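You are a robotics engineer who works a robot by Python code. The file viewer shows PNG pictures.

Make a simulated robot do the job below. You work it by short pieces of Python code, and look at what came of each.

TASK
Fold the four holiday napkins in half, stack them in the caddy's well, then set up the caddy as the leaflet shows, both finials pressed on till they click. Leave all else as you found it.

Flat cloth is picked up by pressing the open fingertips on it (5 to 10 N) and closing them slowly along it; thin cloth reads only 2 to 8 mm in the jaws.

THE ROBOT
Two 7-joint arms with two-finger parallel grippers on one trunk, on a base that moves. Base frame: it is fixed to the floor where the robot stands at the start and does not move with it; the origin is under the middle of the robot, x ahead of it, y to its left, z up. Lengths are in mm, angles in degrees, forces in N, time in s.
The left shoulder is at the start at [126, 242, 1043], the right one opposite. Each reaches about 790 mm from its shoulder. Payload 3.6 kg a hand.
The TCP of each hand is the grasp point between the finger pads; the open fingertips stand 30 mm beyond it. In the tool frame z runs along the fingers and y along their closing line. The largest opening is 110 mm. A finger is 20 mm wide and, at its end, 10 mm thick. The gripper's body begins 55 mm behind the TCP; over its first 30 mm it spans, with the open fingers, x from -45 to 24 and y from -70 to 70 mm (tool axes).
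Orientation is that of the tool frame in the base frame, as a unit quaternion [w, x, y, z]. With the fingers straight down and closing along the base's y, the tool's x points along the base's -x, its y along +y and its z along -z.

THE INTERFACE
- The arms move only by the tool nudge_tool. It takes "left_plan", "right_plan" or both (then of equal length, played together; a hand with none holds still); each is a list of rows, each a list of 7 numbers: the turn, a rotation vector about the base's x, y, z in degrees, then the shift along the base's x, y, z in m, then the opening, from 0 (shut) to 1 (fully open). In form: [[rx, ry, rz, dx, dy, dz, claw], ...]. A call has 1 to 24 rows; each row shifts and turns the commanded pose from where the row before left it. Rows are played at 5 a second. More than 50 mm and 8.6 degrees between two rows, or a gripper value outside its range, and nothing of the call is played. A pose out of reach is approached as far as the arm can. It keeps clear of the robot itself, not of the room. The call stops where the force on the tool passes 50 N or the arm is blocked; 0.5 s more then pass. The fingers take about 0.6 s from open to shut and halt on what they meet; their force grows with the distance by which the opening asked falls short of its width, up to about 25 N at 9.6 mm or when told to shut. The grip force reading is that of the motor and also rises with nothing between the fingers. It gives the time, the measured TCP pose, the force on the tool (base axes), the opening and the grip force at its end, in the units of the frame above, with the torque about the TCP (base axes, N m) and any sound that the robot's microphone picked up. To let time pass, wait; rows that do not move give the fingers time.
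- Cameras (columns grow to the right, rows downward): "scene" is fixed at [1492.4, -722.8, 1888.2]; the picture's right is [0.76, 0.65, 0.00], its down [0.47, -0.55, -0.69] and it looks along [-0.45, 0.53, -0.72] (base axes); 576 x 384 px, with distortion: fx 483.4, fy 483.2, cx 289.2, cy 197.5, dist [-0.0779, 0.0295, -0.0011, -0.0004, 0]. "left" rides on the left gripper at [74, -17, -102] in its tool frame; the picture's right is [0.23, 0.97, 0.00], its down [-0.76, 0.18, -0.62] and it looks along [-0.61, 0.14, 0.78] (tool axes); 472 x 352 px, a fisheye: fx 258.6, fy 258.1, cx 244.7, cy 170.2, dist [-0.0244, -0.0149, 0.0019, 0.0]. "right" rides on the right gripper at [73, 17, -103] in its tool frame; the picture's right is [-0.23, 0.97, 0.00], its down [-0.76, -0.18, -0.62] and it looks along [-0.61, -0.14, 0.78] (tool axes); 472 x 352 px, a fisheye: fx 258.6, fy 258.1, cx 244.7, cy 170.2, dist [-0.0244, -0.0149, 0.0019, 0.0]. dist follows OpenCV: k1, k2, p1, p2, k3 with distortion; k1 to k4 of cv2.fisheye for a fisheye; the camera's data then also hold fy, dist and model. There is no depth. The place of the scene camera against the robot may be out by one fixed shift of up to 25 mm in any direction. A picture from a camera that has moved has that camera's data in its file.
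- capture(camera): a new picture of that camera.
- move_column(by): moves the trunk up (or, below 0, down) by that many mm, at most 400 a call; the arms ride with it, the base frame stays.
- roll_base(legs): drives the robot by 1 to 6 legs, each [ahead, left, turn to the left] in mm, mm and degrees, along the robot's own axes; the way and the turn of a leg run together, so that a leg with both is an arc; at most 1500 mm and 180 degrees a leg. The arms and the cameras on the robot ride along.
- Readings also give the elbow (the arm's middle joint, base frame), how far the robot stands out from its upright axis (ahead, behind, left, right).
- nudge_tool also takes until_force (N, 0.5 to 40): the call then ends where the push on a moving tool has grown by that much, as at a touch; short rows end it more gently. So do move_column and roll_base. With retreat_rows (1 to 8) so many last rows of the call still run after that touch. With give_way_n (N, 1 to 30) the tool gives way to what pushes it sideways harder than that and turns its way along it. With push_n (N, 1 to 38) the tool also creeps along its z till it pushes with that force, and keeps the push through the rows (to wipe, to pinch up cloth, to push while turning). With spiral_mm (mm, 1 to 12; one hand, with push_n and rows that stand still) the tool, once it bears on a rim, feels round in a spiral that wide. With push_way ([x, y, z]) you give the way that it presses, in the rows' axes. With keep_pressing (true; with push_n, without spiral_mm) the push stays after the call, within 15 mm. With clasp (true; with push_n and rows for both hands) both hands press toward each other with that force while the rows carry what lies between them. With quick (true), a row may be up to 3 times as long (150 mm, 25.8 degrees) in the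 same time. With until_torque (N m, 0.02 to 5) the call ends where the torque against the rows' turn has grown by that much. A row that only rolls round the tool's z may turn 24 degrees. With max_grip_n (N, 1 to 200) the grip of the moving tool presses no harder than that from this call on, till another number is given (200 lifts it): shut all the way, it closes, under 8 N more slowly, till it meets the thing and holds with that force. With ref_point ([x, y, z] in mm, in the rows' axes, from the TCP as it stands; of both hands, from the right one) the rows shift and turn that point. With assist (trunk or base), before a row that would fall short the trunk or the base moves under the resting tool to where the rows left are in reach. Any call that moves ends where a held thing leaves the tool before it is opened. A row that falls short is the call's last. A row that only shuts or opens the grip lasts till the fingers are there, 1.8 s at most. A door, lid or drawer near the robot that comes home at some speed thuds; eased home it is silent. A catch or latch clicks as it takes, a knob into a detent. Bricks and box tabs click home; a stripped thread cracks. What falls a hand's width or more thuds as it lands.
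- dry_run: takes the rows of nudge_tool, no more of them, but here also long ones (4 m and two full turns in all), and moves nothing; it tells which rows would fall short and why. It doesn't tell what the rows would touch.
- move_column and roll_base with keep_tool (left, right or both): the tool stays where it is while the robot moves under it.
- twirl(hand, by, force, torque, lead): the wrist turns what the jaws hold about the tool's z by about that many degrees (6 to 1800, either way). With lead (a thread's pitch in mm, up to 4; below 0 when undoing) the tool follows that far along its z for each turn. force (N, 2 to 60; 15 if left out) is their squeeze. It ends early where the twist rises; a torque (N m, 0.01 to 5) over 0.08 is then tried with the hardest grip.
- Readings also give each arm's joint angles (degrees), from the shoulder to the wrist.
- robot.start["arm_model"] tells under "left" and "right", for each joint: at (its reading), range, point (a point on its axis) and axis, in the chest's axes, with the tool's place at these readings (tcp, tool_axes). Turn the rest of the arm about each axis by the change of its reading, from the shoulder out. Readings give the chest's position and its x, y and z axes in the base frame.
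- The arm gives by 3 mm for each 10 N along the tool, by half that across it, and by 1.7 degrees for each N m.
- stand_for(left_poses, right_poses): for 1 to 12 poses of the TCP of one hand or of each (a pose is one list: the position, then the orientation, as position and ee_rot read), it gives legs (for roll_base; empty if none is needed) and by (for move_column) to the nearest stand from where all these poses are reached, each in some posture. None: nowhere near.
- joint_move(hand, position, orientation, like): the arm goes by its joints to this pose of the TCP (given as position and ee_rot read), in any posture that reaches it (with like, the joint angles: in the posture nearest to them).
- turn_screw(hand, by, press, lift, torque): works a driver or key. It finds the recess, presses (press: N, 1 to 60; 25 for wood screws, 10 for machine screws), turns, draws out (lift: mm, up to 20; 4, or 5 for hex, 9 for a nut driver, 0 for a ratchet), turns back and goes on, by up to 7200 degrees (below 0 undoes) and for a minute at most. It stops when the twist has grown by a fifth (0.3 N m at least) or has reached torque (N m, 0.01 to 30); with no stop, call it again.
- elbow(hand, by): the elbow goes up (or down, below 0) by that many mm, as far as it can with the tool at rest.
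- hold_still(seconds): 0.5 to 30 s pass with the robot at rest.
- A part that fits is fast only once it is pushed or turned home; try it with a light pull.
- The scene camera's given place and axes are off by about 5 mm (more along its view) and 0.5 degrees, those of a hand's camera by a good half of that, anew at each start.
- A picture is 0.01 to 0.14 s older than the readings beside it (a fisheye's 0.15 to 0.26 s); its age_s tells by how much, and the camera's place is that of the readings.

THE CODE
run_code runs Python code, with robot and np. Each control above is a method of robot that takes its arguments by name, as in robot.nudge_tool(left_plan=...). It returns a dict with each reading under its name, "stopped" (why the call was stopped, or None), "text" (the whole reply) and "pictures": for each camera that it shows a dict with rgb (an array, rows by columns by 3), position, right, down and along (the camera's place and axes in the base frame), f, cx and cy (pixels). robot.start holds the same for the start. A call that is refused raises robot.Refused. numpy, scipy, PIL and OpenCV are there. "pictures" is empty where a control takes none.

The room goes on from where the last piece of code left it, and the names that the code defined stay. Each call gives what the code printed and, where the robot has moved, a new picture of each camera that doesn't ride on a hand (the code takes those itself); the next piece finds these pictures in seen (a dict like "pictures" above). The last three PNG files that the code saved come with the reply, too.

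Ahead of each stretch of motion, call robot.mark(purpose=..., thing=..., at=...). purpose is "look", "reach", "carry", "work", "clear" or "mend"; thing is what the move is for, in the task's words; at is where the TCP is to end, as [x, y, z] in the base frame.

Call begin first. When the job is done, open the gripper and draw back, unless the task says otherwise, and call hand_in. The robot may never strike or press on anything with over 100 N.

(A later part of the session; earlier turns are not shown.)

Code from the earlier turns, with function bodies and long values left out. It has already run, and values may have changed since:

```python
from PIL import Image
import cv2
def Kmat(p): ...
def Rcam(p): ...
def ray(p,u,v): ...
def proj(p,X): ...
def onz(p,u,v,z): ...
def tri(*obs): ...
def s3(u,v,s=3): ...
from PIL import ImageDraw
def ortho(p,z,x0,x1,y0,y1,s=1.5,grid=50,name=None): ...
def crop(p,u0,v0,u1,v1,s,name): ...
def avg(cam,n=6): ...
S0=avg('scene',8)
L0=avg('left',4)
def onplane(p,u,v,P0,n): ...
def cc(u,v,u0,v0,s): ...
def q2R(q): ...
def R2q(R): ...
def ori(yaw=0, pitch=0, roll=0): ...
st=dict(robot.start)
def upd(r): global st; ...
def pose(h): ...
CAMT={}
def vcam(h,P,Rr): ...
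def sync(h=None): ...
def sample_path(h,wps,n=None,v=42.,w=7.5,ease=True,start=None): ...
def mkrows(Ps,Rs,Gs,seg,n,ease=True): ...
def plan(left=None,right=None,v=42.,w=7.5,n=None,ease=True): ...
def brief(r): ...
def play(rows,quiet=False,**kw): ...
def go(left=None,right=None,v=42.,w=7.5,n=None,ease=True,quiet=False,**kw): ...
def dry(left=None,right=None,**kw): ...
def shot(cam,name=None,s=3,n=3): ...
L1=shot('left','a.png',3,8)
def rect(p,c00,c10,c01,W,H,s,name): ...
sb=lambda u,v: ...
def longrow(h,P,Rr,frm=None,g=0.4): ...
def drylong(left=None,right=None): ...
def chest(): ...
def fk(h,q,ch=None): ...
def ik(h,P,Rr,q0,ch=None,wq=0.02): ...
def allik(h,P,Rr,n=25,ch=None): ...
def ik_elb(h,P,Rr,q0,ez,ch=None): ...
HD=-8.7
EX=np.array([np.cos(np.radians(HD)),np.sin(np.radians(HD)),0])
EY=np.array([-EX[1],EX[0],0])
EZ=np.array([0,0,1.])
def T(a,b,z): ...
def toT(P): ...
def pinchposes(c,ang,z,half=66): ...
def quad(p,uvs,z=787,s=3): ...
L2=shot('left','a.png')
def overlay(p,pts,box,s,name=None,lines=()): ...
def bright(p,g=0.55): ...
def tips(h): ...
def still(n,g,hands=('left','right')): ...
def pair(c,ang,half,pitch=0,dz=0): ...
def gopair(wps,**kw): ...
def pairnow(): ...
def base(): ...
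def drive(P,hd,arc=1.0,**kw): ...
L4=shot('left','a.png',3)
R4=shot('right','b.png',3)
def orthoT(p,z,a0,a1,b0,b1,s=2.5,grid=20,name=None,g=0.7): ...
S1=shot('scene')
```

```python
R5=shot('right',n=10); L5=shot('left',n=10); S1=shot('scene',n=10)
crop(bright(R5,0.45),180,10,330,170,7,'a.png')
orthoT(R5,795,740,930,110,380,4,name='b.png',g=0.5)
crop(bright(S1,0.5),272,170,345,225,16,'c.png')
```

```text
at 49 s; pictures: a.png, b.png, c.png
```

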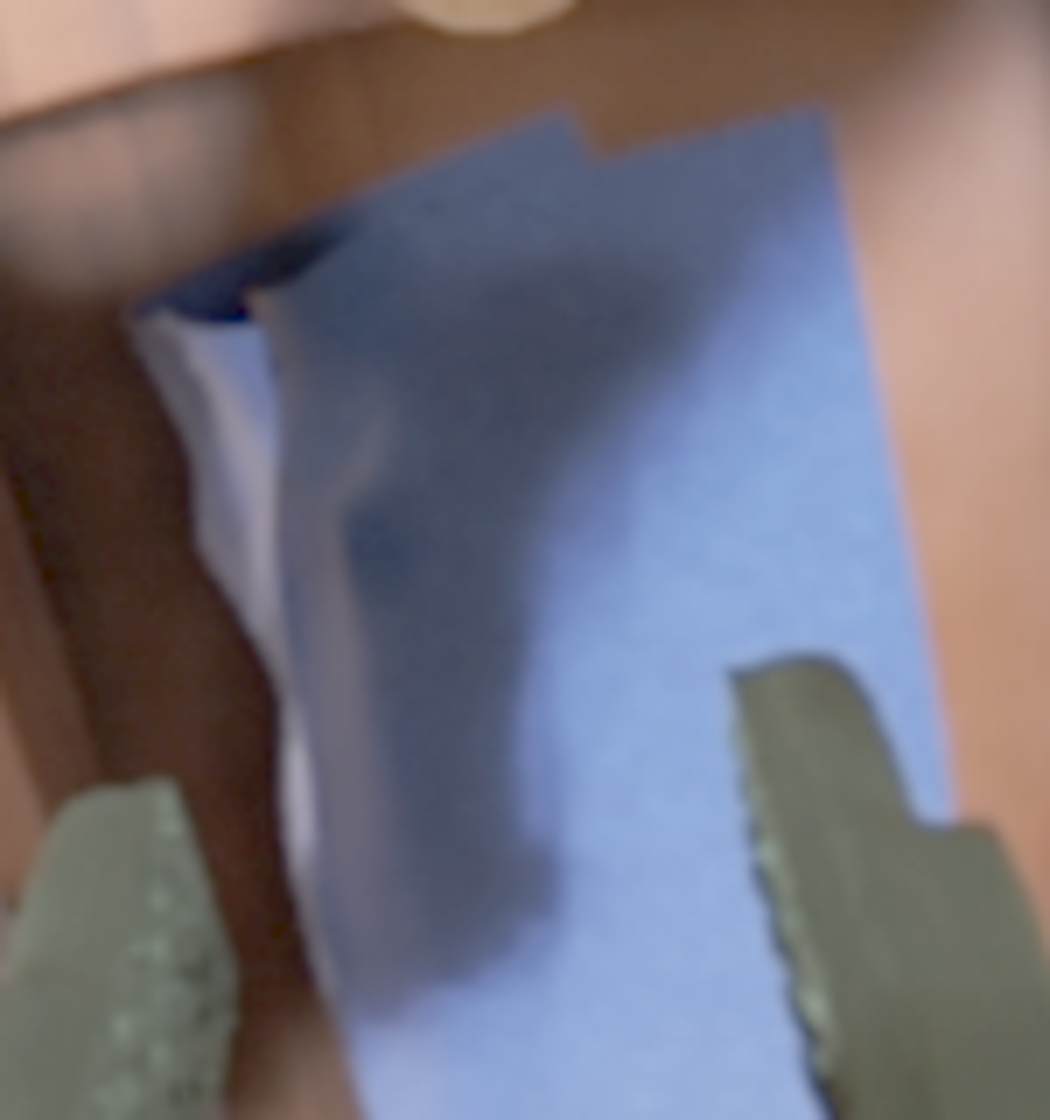

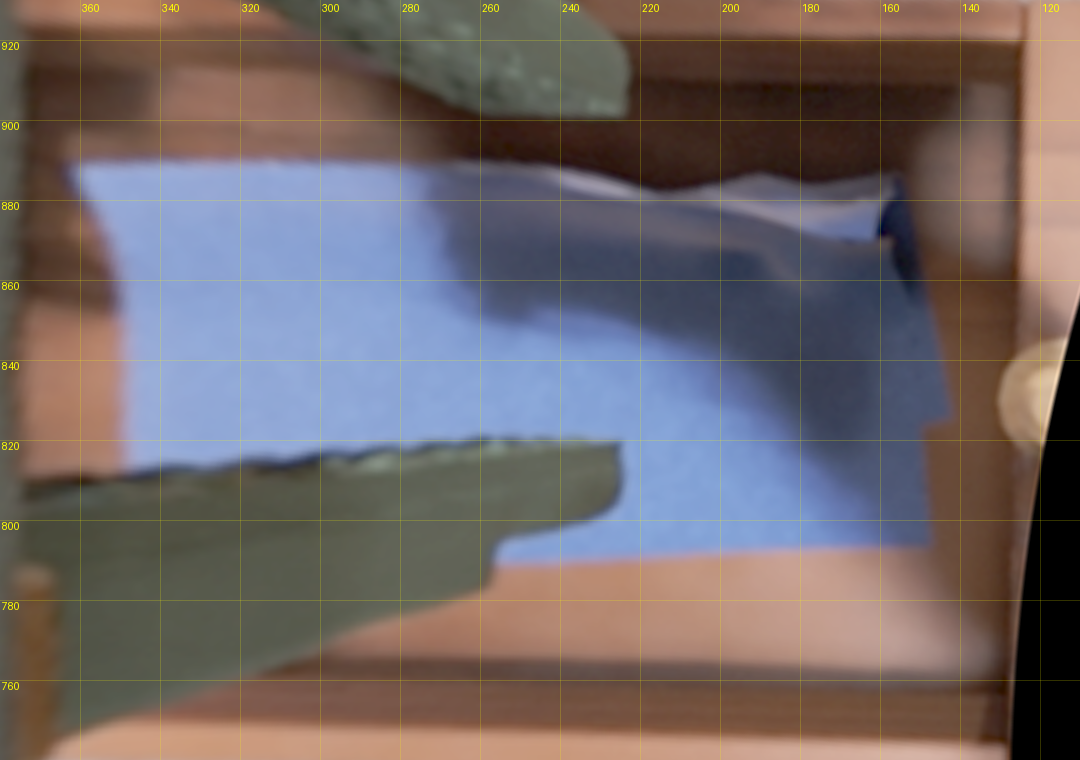

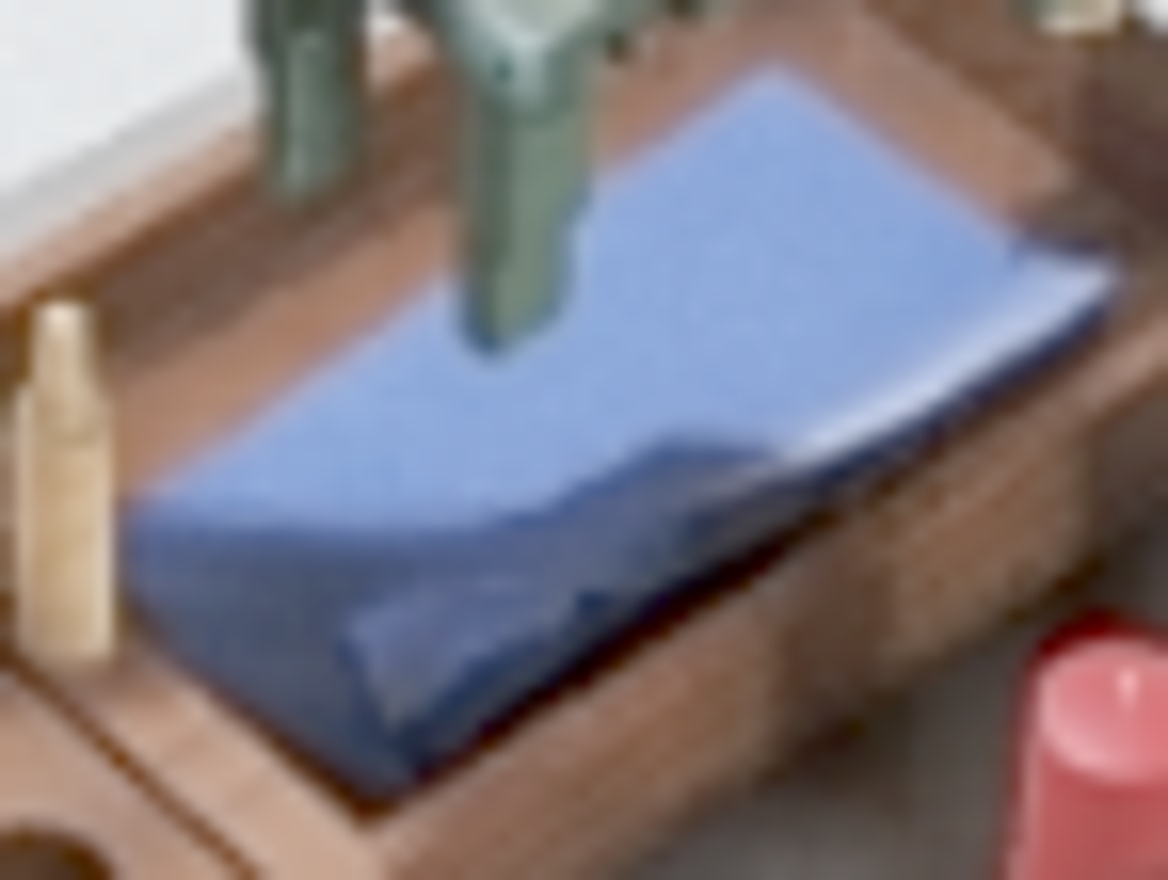

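```python
def intool(h,p,u,v,xt):
    pc,ax=CAMT[h]; q=dict(p); q['position']=pc; q['right'],q['down'],q['along']=ax
    o,d=ray(q,u,v); return o+d*(xt-o[0])/d[0]
for uv in [(733,385),(705,330),(694,290),(697,215),(665,203),(700,142),(712,190),(705,145)]:
    print(uv,intool('right',R4,*s3(*uv),33))
crop(bright(R4,0.5),205,35,285,150,10,'a.png')
# apex and nose of the present loop
sc=lambda u,v: cc(u,v,272,170,16); rc=lambda u,v: cc(u,v,180,10,7)
for nm,a,b in [('apex',(345,632),(255,290)),('nose',(385,808),(125,320)),('mid',(395,722),(160,310))]:
    X,e=tri((S1,*sc(*a)),(R5,*rc(*b))); print(nm,toT(X),e)
X,e=tri((S1,*sc(1120,268)),(R5,*s3(740,628))); print('left apex',toT(X),e)
X,e=tri((L5,*s3(859,187)),(R5,*s3(740,628))); print('left apex',toT(X),e)
X,e=tri((S1,*sc(778,60)),(L5,*s3(531,130))); print('left corner',toT(X),e)
X,e=tri((S1,*sc(120,505)),(R5,*s3(893,76))); print('right corner',toT(X),e)
crop(bright(L5,0.5),180,110,300,230,8,'b.png')
```

```text
(733, 385) [ 33.    7.4 -28.5]
(705, 330) [ 33.    3.7 -12.3]
(694, 290) [33.   1.5  2.8]
(697, 215) [33.   0.1 43.2]
(665, 203) [33.  -7.6 59. ]
(700, 142) [ 33.   -2.7 123.4]
(712, 190) [33.   2.6 60.8]
(705, 145) [ 33.   -1.  116.6]
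apex [863.  149.4 836.6] [0.1, 0.1]
nose [881.8 149.4 806.4] [5.3, 5.3]
mid [876.1 150.9 822. ] [0.6, 0.6]
left apex [881.2 333.4 823.1] [1.8, 1.8]
left apex [883.8 352.9 801.7] [2.5, 2.5]
left corner [778.1 346.8 796.7] [4.4, 4.4]
right corner [799.5 145.4 822.5] [2.0, 2.0]
at 49 s; pictures: a.png, b.png
```

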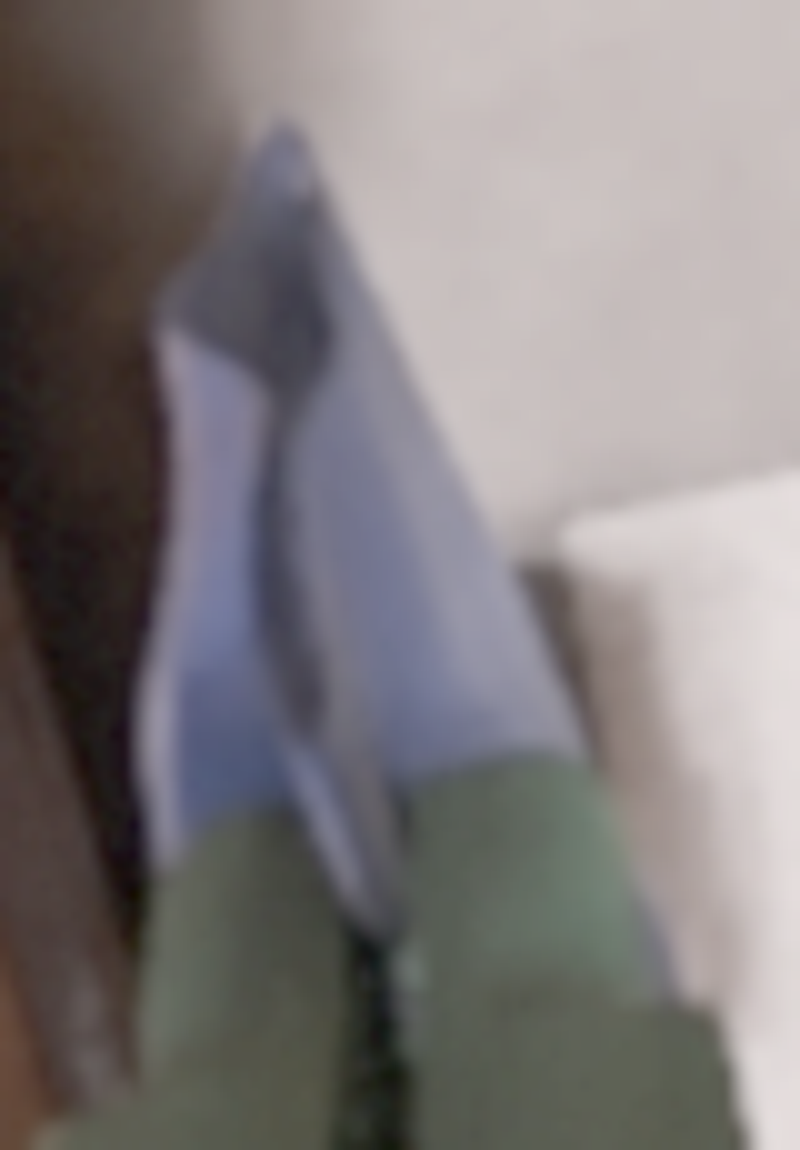

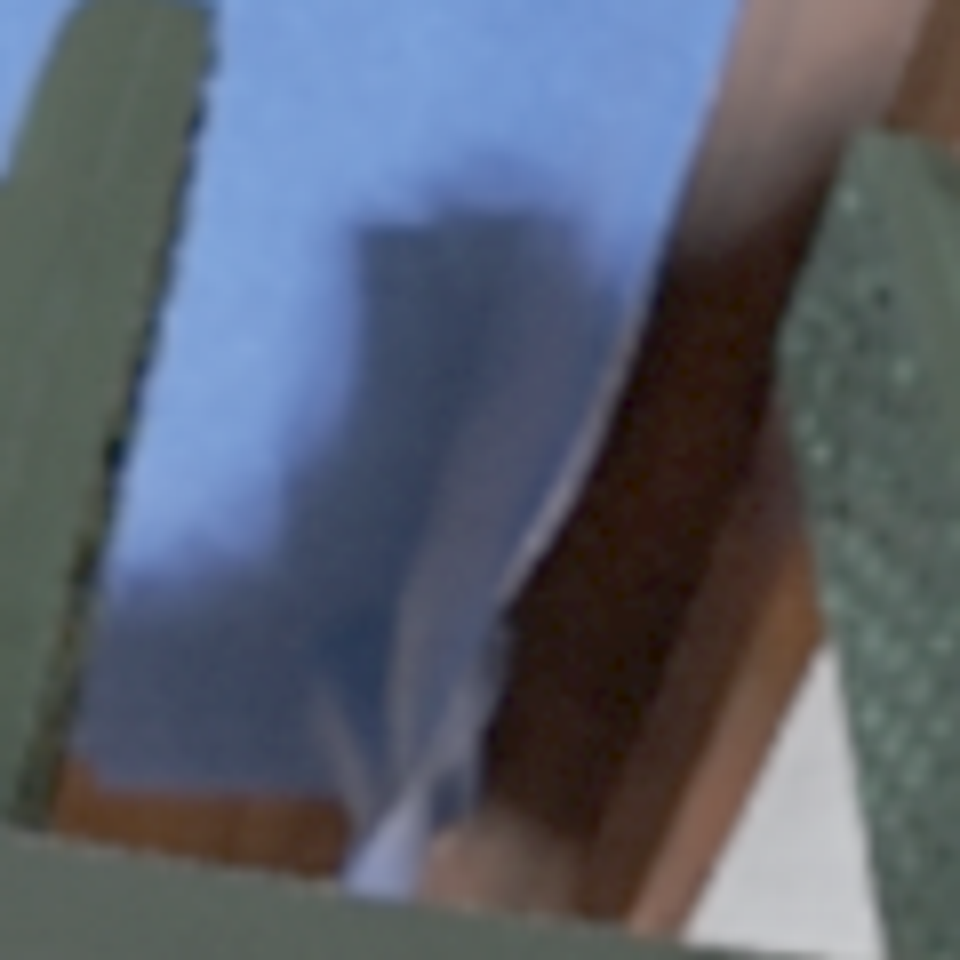

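```python
robot.mark(purpose='mend',thing='blue napkin (right end of the fold)',at=T(867,172,838).tolist())
ORt=ori(HD+90); OLt=ori(HD-90)
go(right=[(T(865,174,880),ORt,0.4),(T(867,172,838),ORt,0.4)],v=25)
R6=shot('right',n=5); crop(bright(R6,0.5),150,30,340,200,6,'a.png')
```

```text
t=50.8 stopped=None
 left: P=[889.9, 194.3, 926.0] F=[0.0, -0.8, 0.0] M=[0.1, 0.0, 0.0] open=43.5 gf=0.1
 right: P=[883.2, 39.3, 838.5] F=[-0.2, -0.1, -0.1] M=[0.01, -0.02, 0.0] open=43.2 gf=0.1
  > right joints allow a turn about the tool's z of: [190.0, -160.0]
at 51 s; pictures: scene, a.png
```

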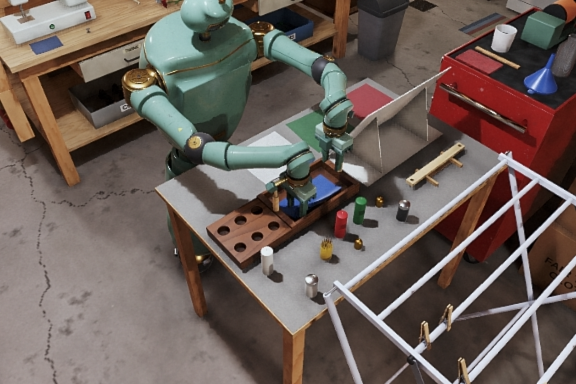

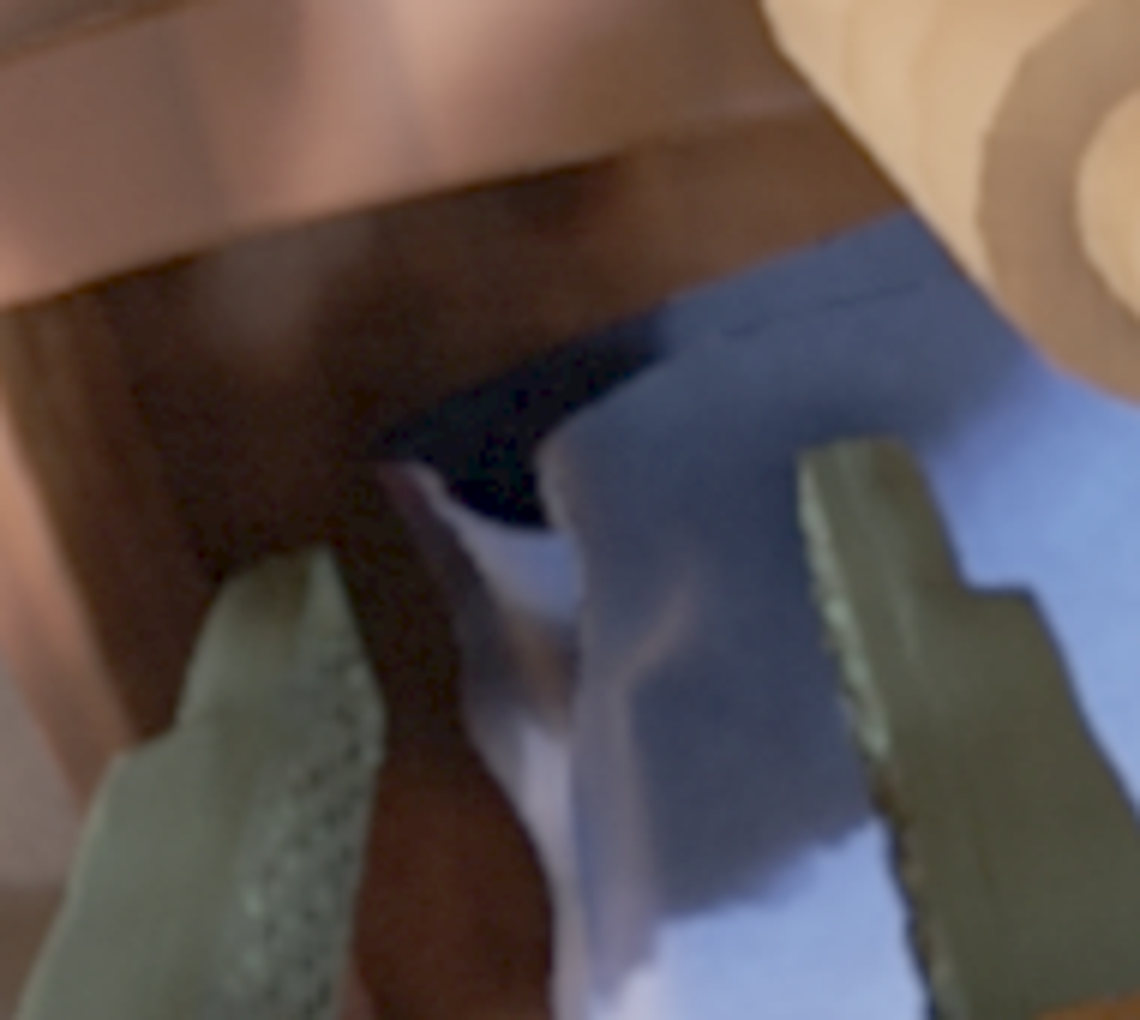

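```python
r6=lambda u,v: cc(u,v,150,30,6)
for nm,a,b in [('apex',(250,322),(552,530)),('knee',(250,292),(540,455)),('nose',(125,318),(372,462)),('n2',(165,312),(415,463)),('wrinkle',(345,490),(630,675))]:
    X,e=tri((R5,*rc(*a)),(R6,*r6(*b))); print(nm,toT(X),e)
```

```text
apex [865.3 154.7 827.1] [0.7, 0.7]
knee [866.4 153.6 813.7] [0.8, 0.8]
nose [883.7 154.6 803.8] [1.0, 1.0]
n2 [878.8 154.9 805.8] [0.5, 0.5]
wrinkle [863.7 184.6 803.6] [0.3, 0.3]
at 51 s; pictures: none, as the robot has not moved
```

```python
r=play({'right':[[0,0,0,0,0,-0.003,0.3],[0,0,0,0,0,0,0.16],[0,0,0,0,0,0,0.0],[0,0,0,0,0,0,0.0]]})
R6=shot('right',n=3); crop(bright(R6,0.5),150,30,340,200,5,'a.png')
if st['right_gripper_force']>15 and st['right_opening']>1.2:
    go(right=[(T(855,175,865),ORt,0),(T(832,184,897),ORt,0)],v=14)
    R7=shot('right',n=4); crop(bright(R7,0.5),150,10,360,220,5,'b.png'); S1=shot('scene',n=5); crop(bright(S1,0.6),260,150,360,235,12,'c.png')
```

```text
t=52.0 stopped=None
 left: P=[889.8, 194.3, 926.0] F=[-0.1, -0.6, 0.0] M=[0.07, 0.0, 0.0] open=43.5 gf=0.0
 right: P=[883.3, 39.0, 835.8] F=[-0.1, 0.2, -0.1] M=[-0.02, -0.01, 0.0] open=2.2 gf=24.7
  > right joints allow a turn about the tool's z of: [190.0, -160.0]
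t=53.8 stopped=None
 left: P=[889.8, 194.3, 925.9] F=[-0.1, -0.6, -0.1] M=[0.08, 0.0, 0.0] open=43.5 gf=0.1
 right: P=[850.3, 56.2, 897.0] F=[-0.1, -0.1, -0.3] M=[0.01, 0.0, 0.0] open=2.2 gf=25.0
  > right joints allow a turn about the tool's z of: [200.0, -190.0]
at 55 s; pictures: scene, a.png, b.png, c.png
```

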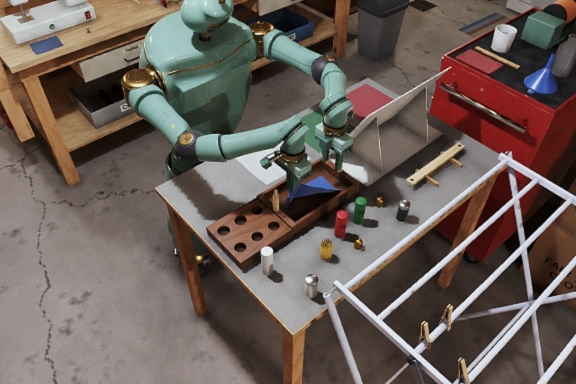

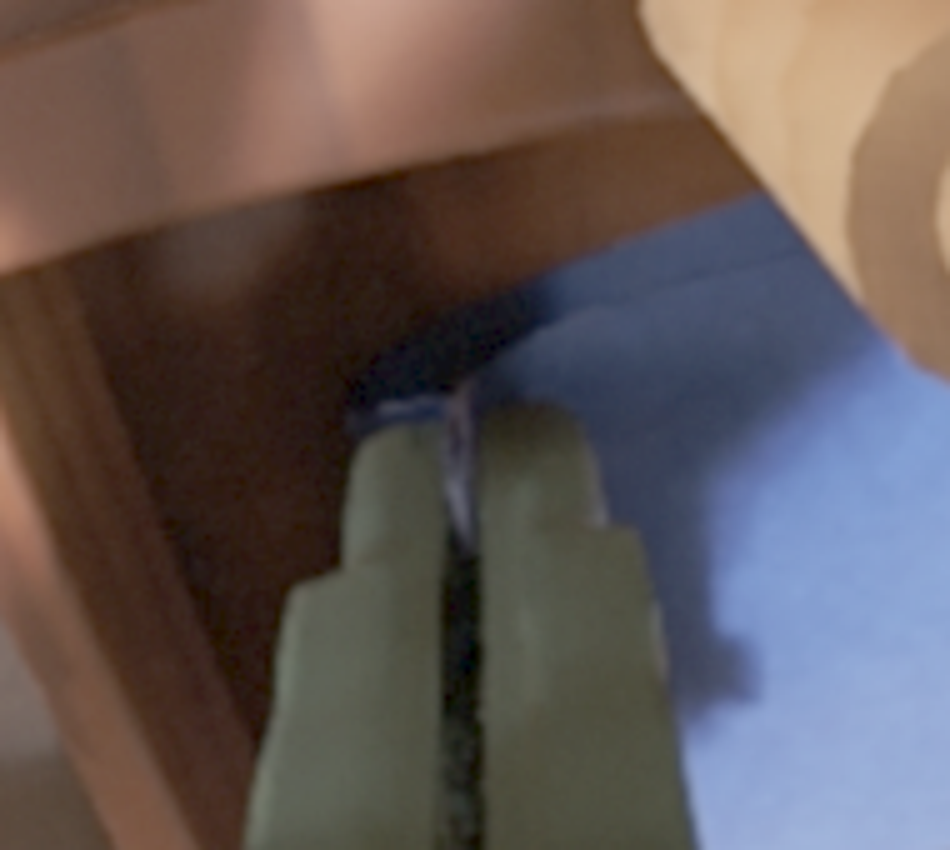

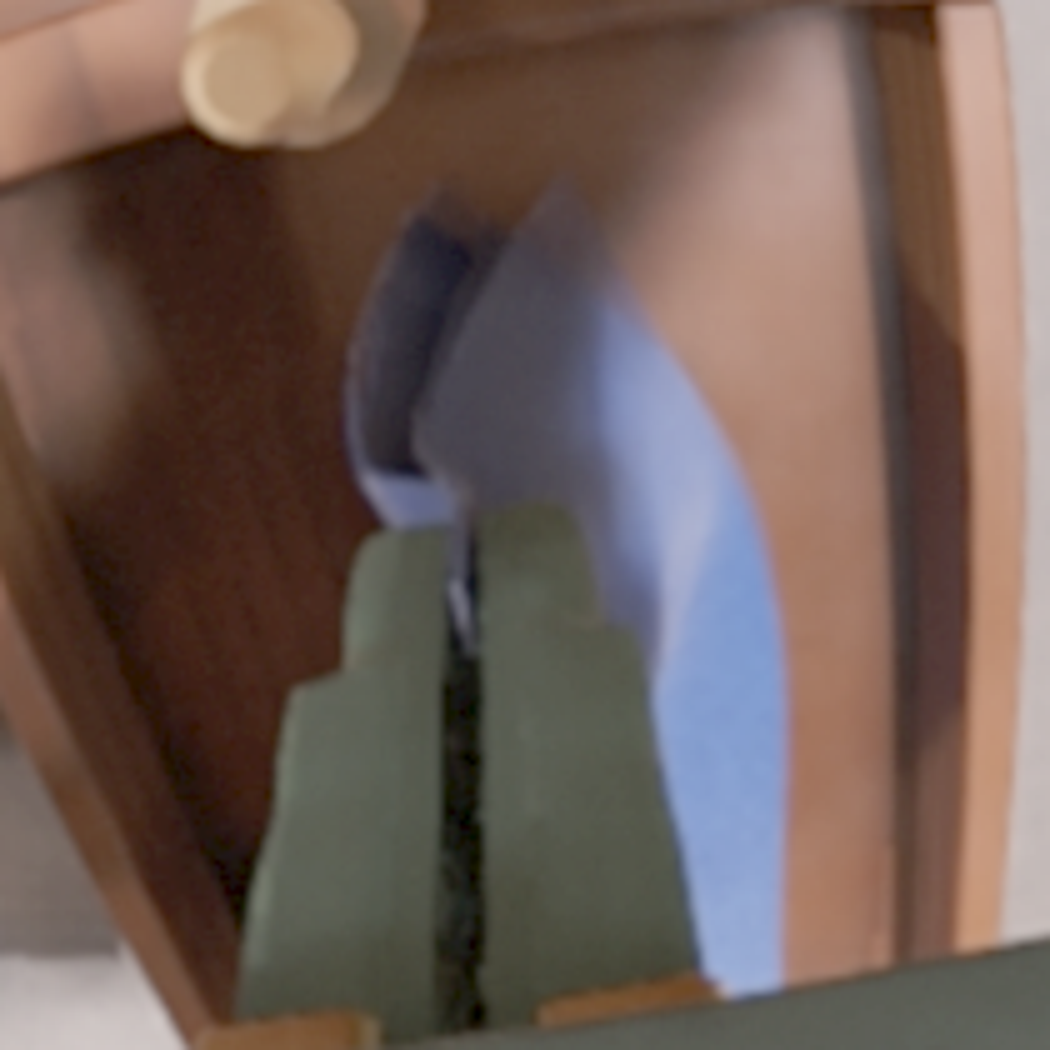

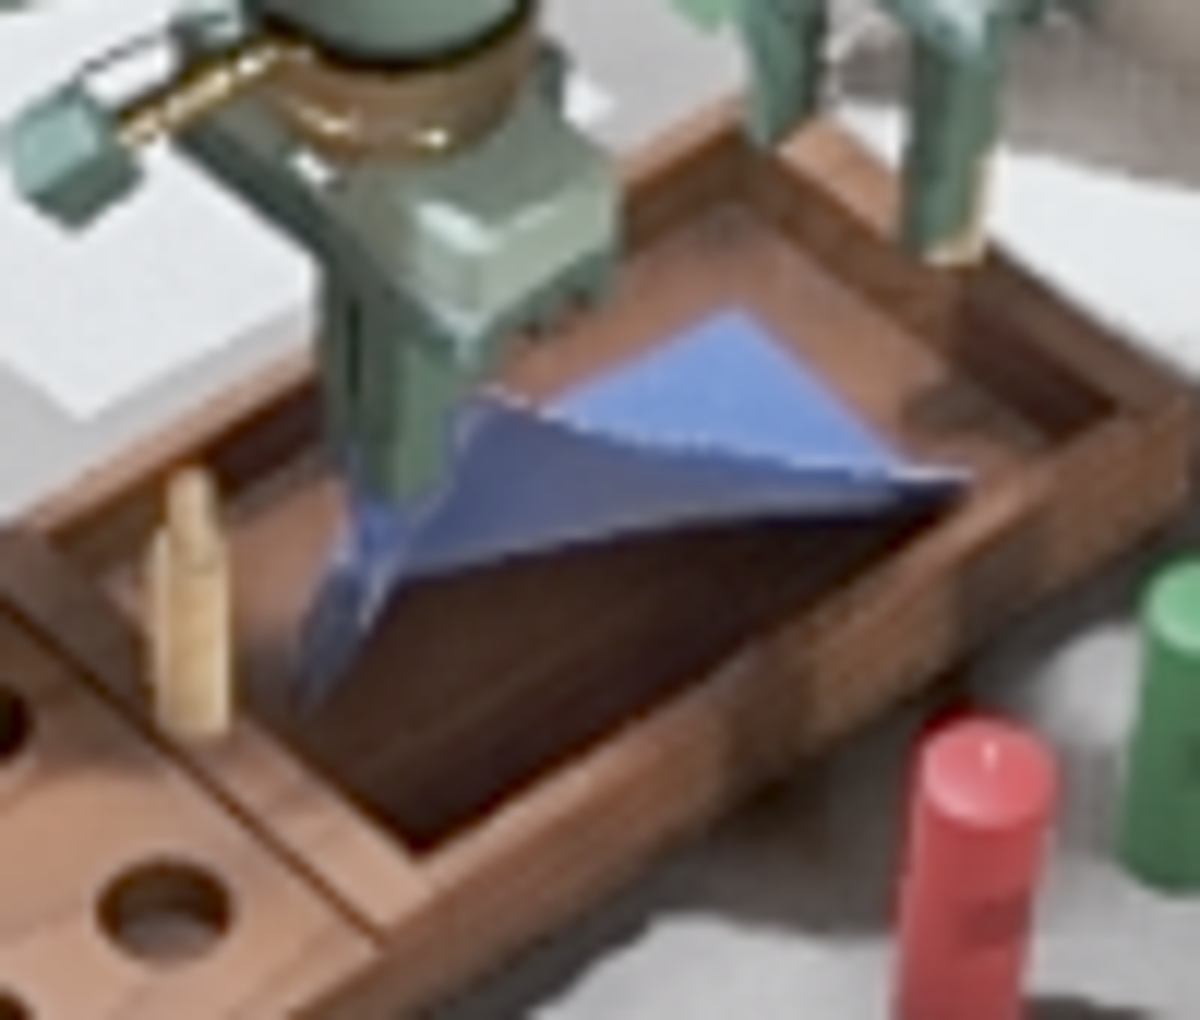

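```python
robot.mark(purpose='mend',thing='blue napkin (right end of the fold)',at=T(845,174,837).tolist())
go(right=[(T(808,186,899),ORt,0),(T(820,182,872),ORt,0),(T(845,174,837),ORt,0)],v=13)
play({'right':[[0,0,0,0,0,0,0.5]]})
R7=shot('right',n=4); crop(bright(R7,0.5),130,10,370,220,5,'b.png'); S1=shot('scene',n=5); crop(bright(S1,0.6),260,150,360,235,12,'c.png')
L7=shot('left',n=4); orthoT(L7,795,740,930,110,380,4,name='a.png',g=0.5)
```

```text
t=57.0 stopped=None
 left: P=[889.8, 194.4, 926.0] F=[0.2, -0.6, -0.2] M=[0.07, 0.03, -0.01] open=43.5 gf=0.0
 right: P=[861.7, 44.8, 837.6] F=[-0.1, 0.1, 0.1] M=[-0.01, -0.01, 0.0] open=2.2 gf=25.1
  > right joints allow a turn about the tool's z of: [180.0, -180.0]
t=57.8 stopped=None
 left: P=[889.9, 194.3, 925.9] F=[-0.2, -0.5, -0.1] M=[0.06, -0.02, 0.0] open=43.5 gf=0.1
 right: P=[861.7, 44.5, 837.7] F=[-0.2, 0.0, -0.1] M=[0.0, -0.02, 0.0] open=55.0 gf=0.1
  > right joints allow a turn about the tool's z of: [180.0, -180.0]
at 58 s; pictures: scene, b.png, c.png, a.png
```

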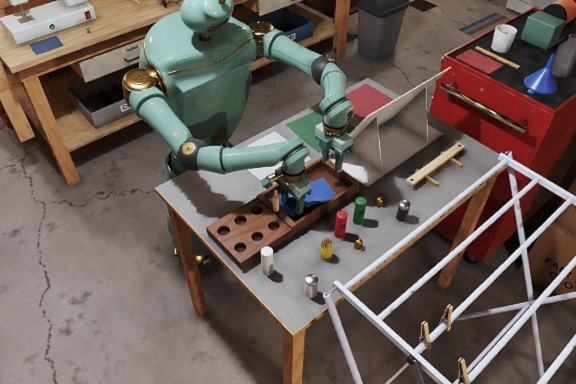

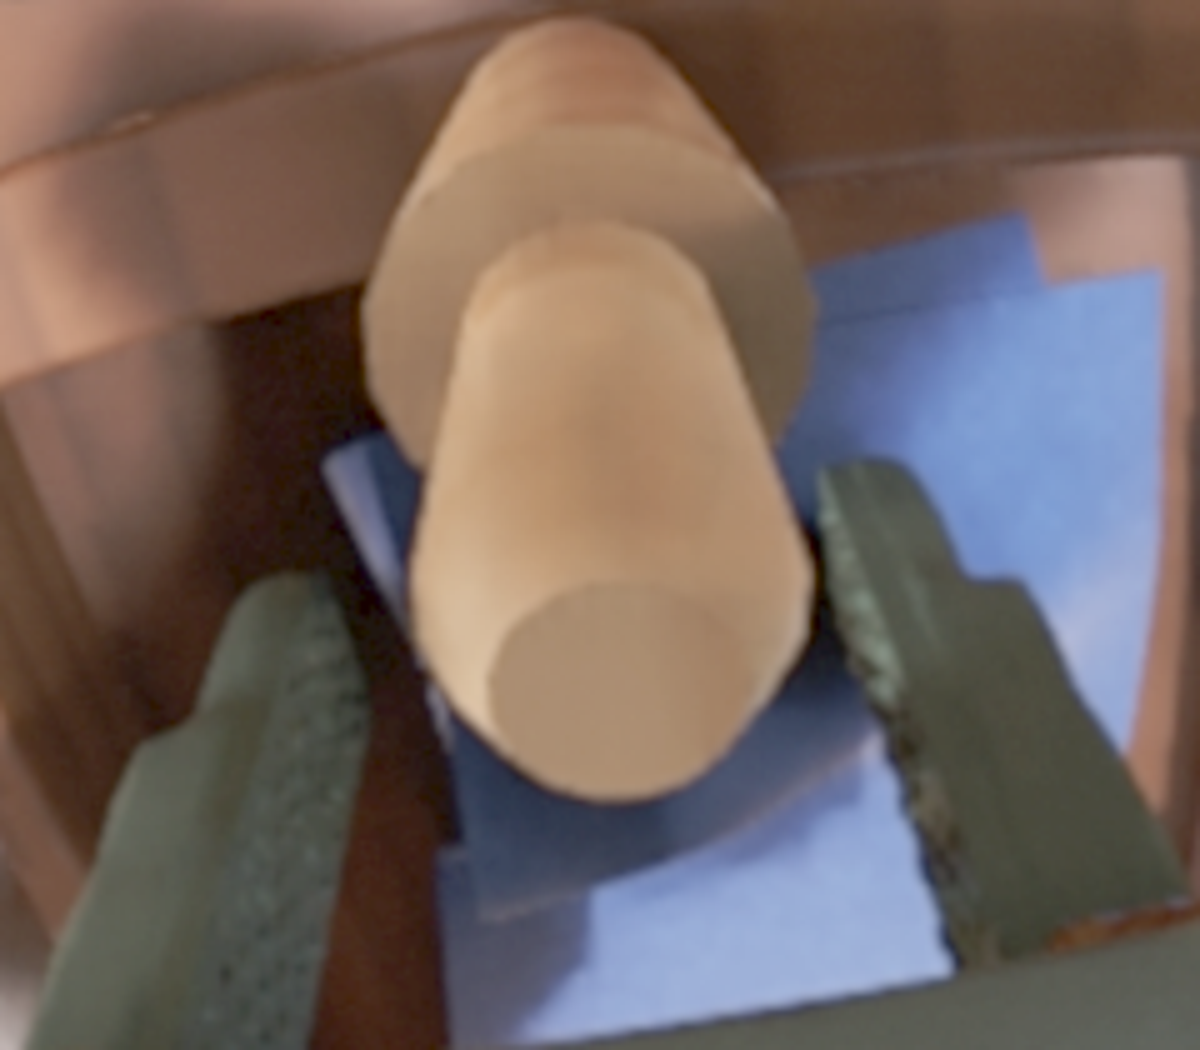

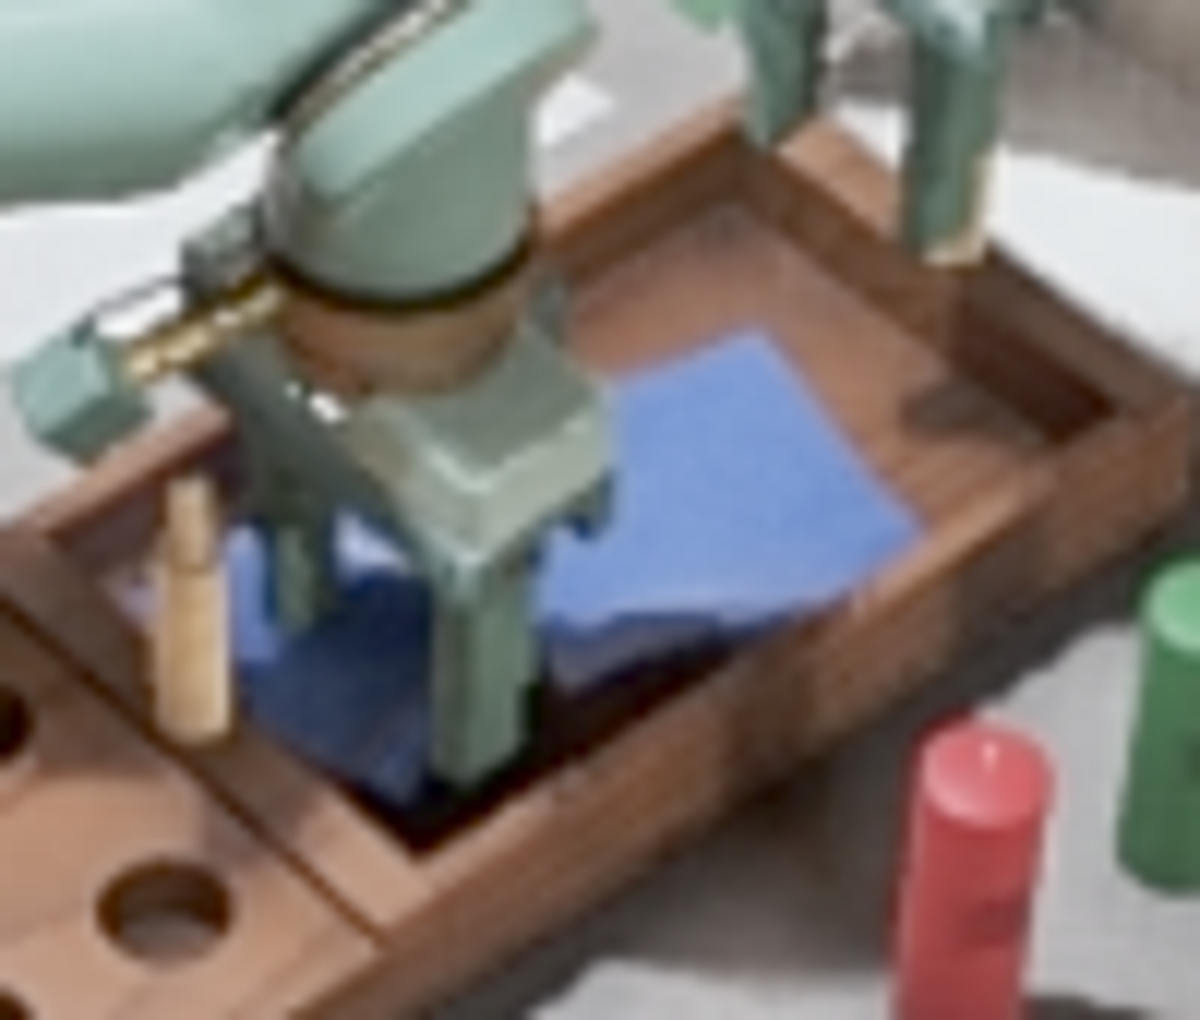

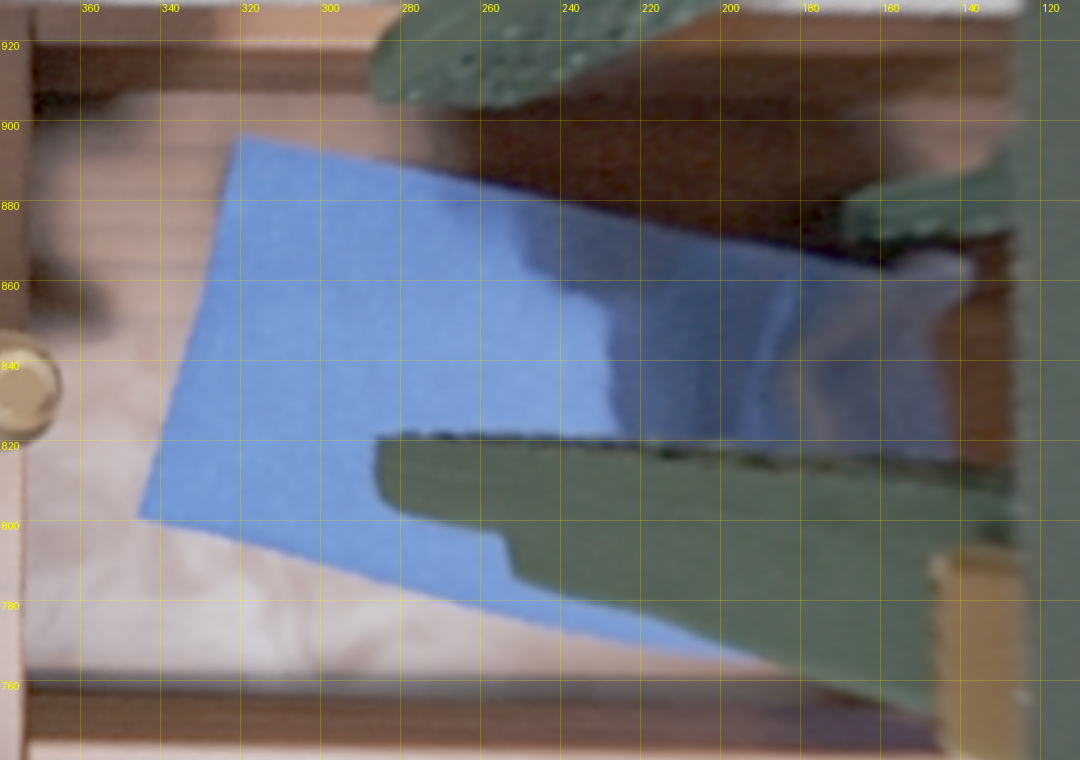

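```python
R7=shot('right',n=8); L7=shot('left',n=8)
orthoT(R7,795,740,930,110,300,5,name='a.png',g=0.5)
crop(bright(L7,0.5),160,110,300,230,8,'b.png')
crop(bright(R7,0.5),140,60,330,220,6,'c.png')
```

```text
at 58 s; pictures: a.png, b.png, c.png
```

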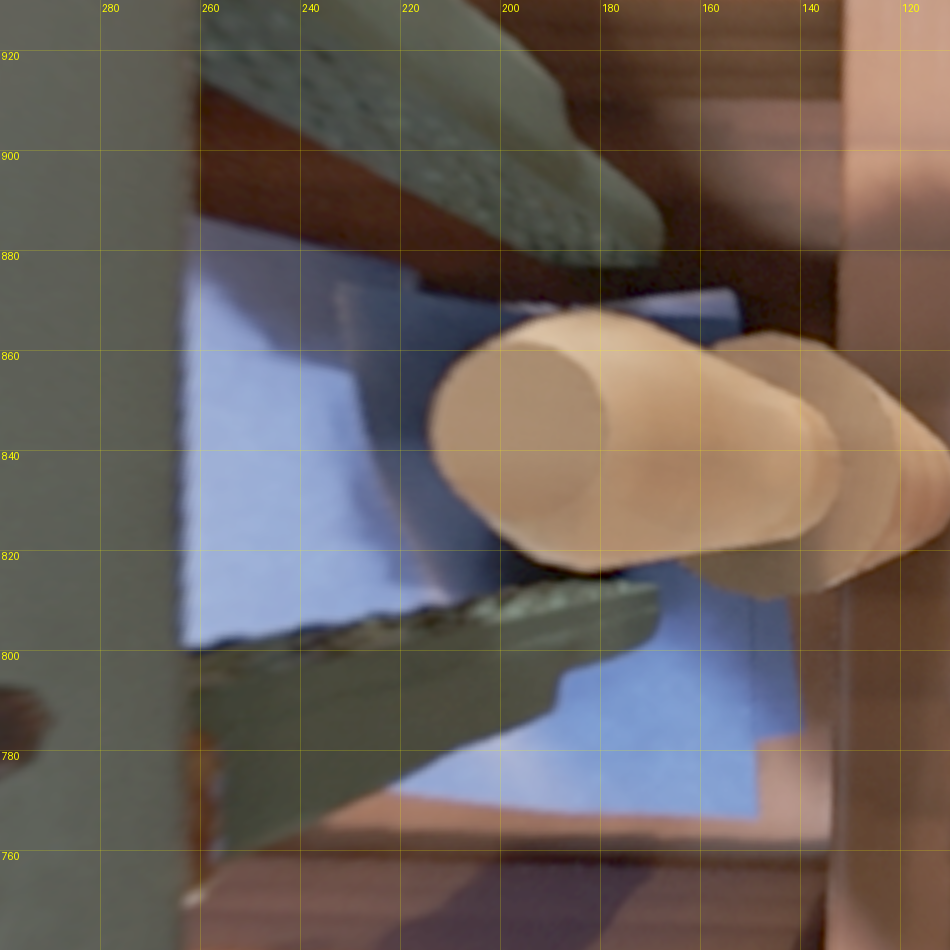

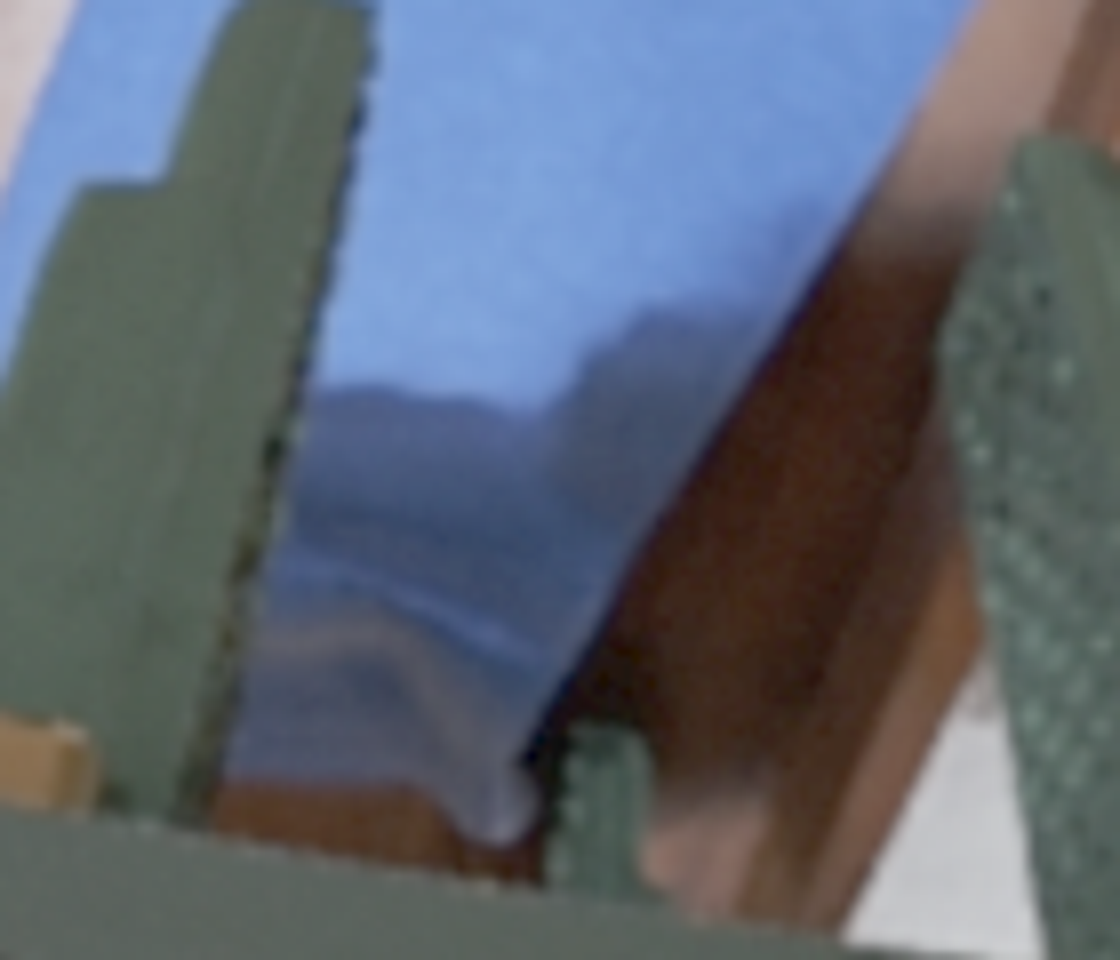

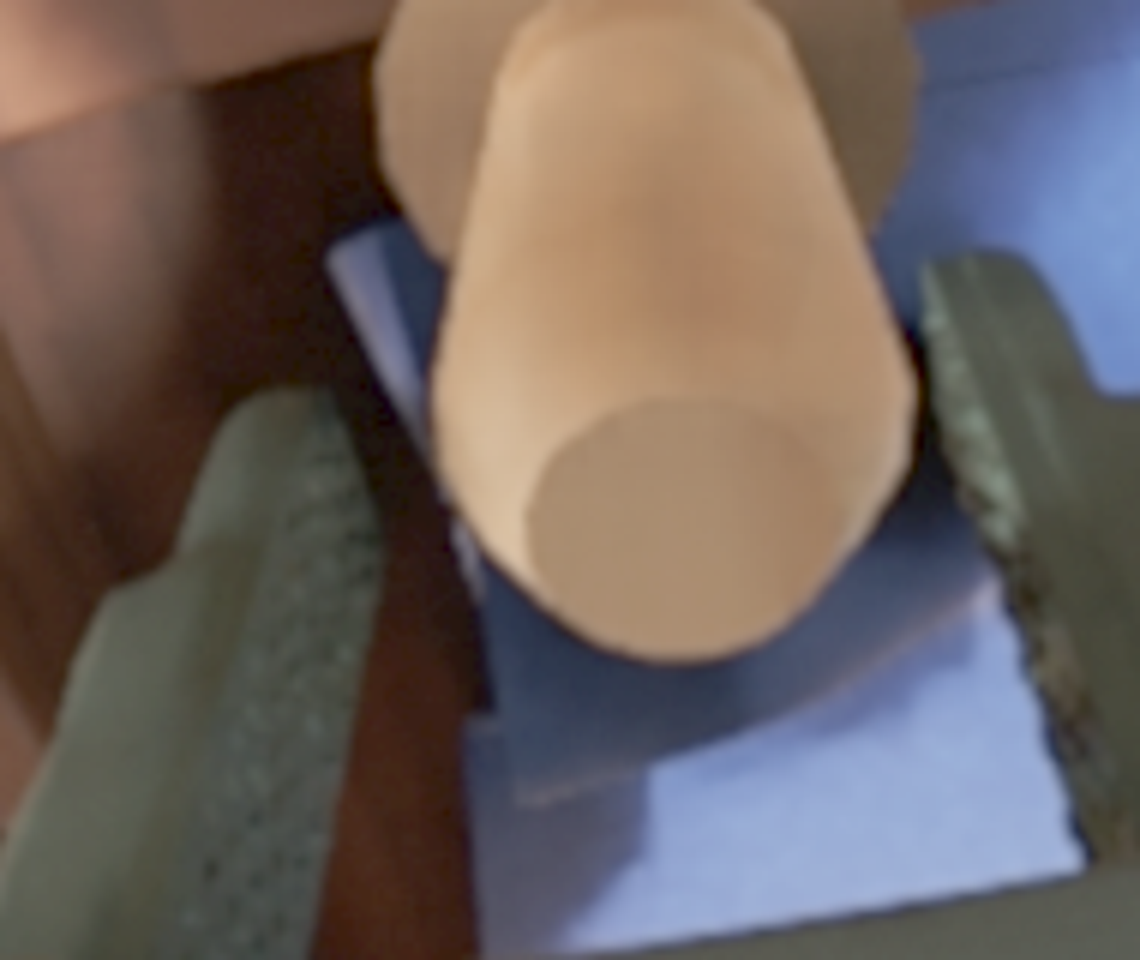

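```python
robot.mark(purpose='mend',thing='blue napkin (smooth it flat)',at=T(872,332,826).tolist())
go(left=[(T(872,310,870),ori(HD-90-8),0.1),(T(876,305,845),ori(HD-90-10),0.0),(T(876,305,833),ori(HD-90-10),0.0)],
   right=[(T(845,174,860),ORt,0.42),(T(847,174,856),ORt,0.0),(T(848,174,833),ORt,0.0)],v=14)
r=play(still(7,0.0),push_n=3)
L7=shot('left','a.png',2); R7=shot('right','b.png',2)
```

```text
t=60.1 stopped=None
 left: P=[911.4, 168.9, 834.0] F=[0.1, -0.4, 0.3] M=[0.04, 0.0, 0.0] open=0.0 gf=19.5
 right: P=[864.6, 44.3, 833.4] F=[0.1, 0.3, 0.0] M=[-0.03, 0.01, 0.0] open=0.0 gf=18.8
  > left joints allow a turn about the tool's z of: [150.0, -200.0]
  > right joints allow a turn about the tool's z of: [180.0, -170.0]
t=61.9 stopped=None
 left: P=[911.8, 168.8, 826.6] F=[-0.1, -0.4, 0.4] M=[0.09, -0.03, 0.01] open=0.0 gf=18.6
 right: P=[865.1, 44.1, 826.6] F=[-0.5, 0.3, 1.9] M=[-0.05, 0.01, -0.01] open=0.0 gf=18.1
  > left joints allow a turn about the tool's z of: [150.0, -200.0]
  > right joints allow a turn about the tool's z of: [180.0, -170.0]
at 62 s; pictures: scene, a.png, b.png
```

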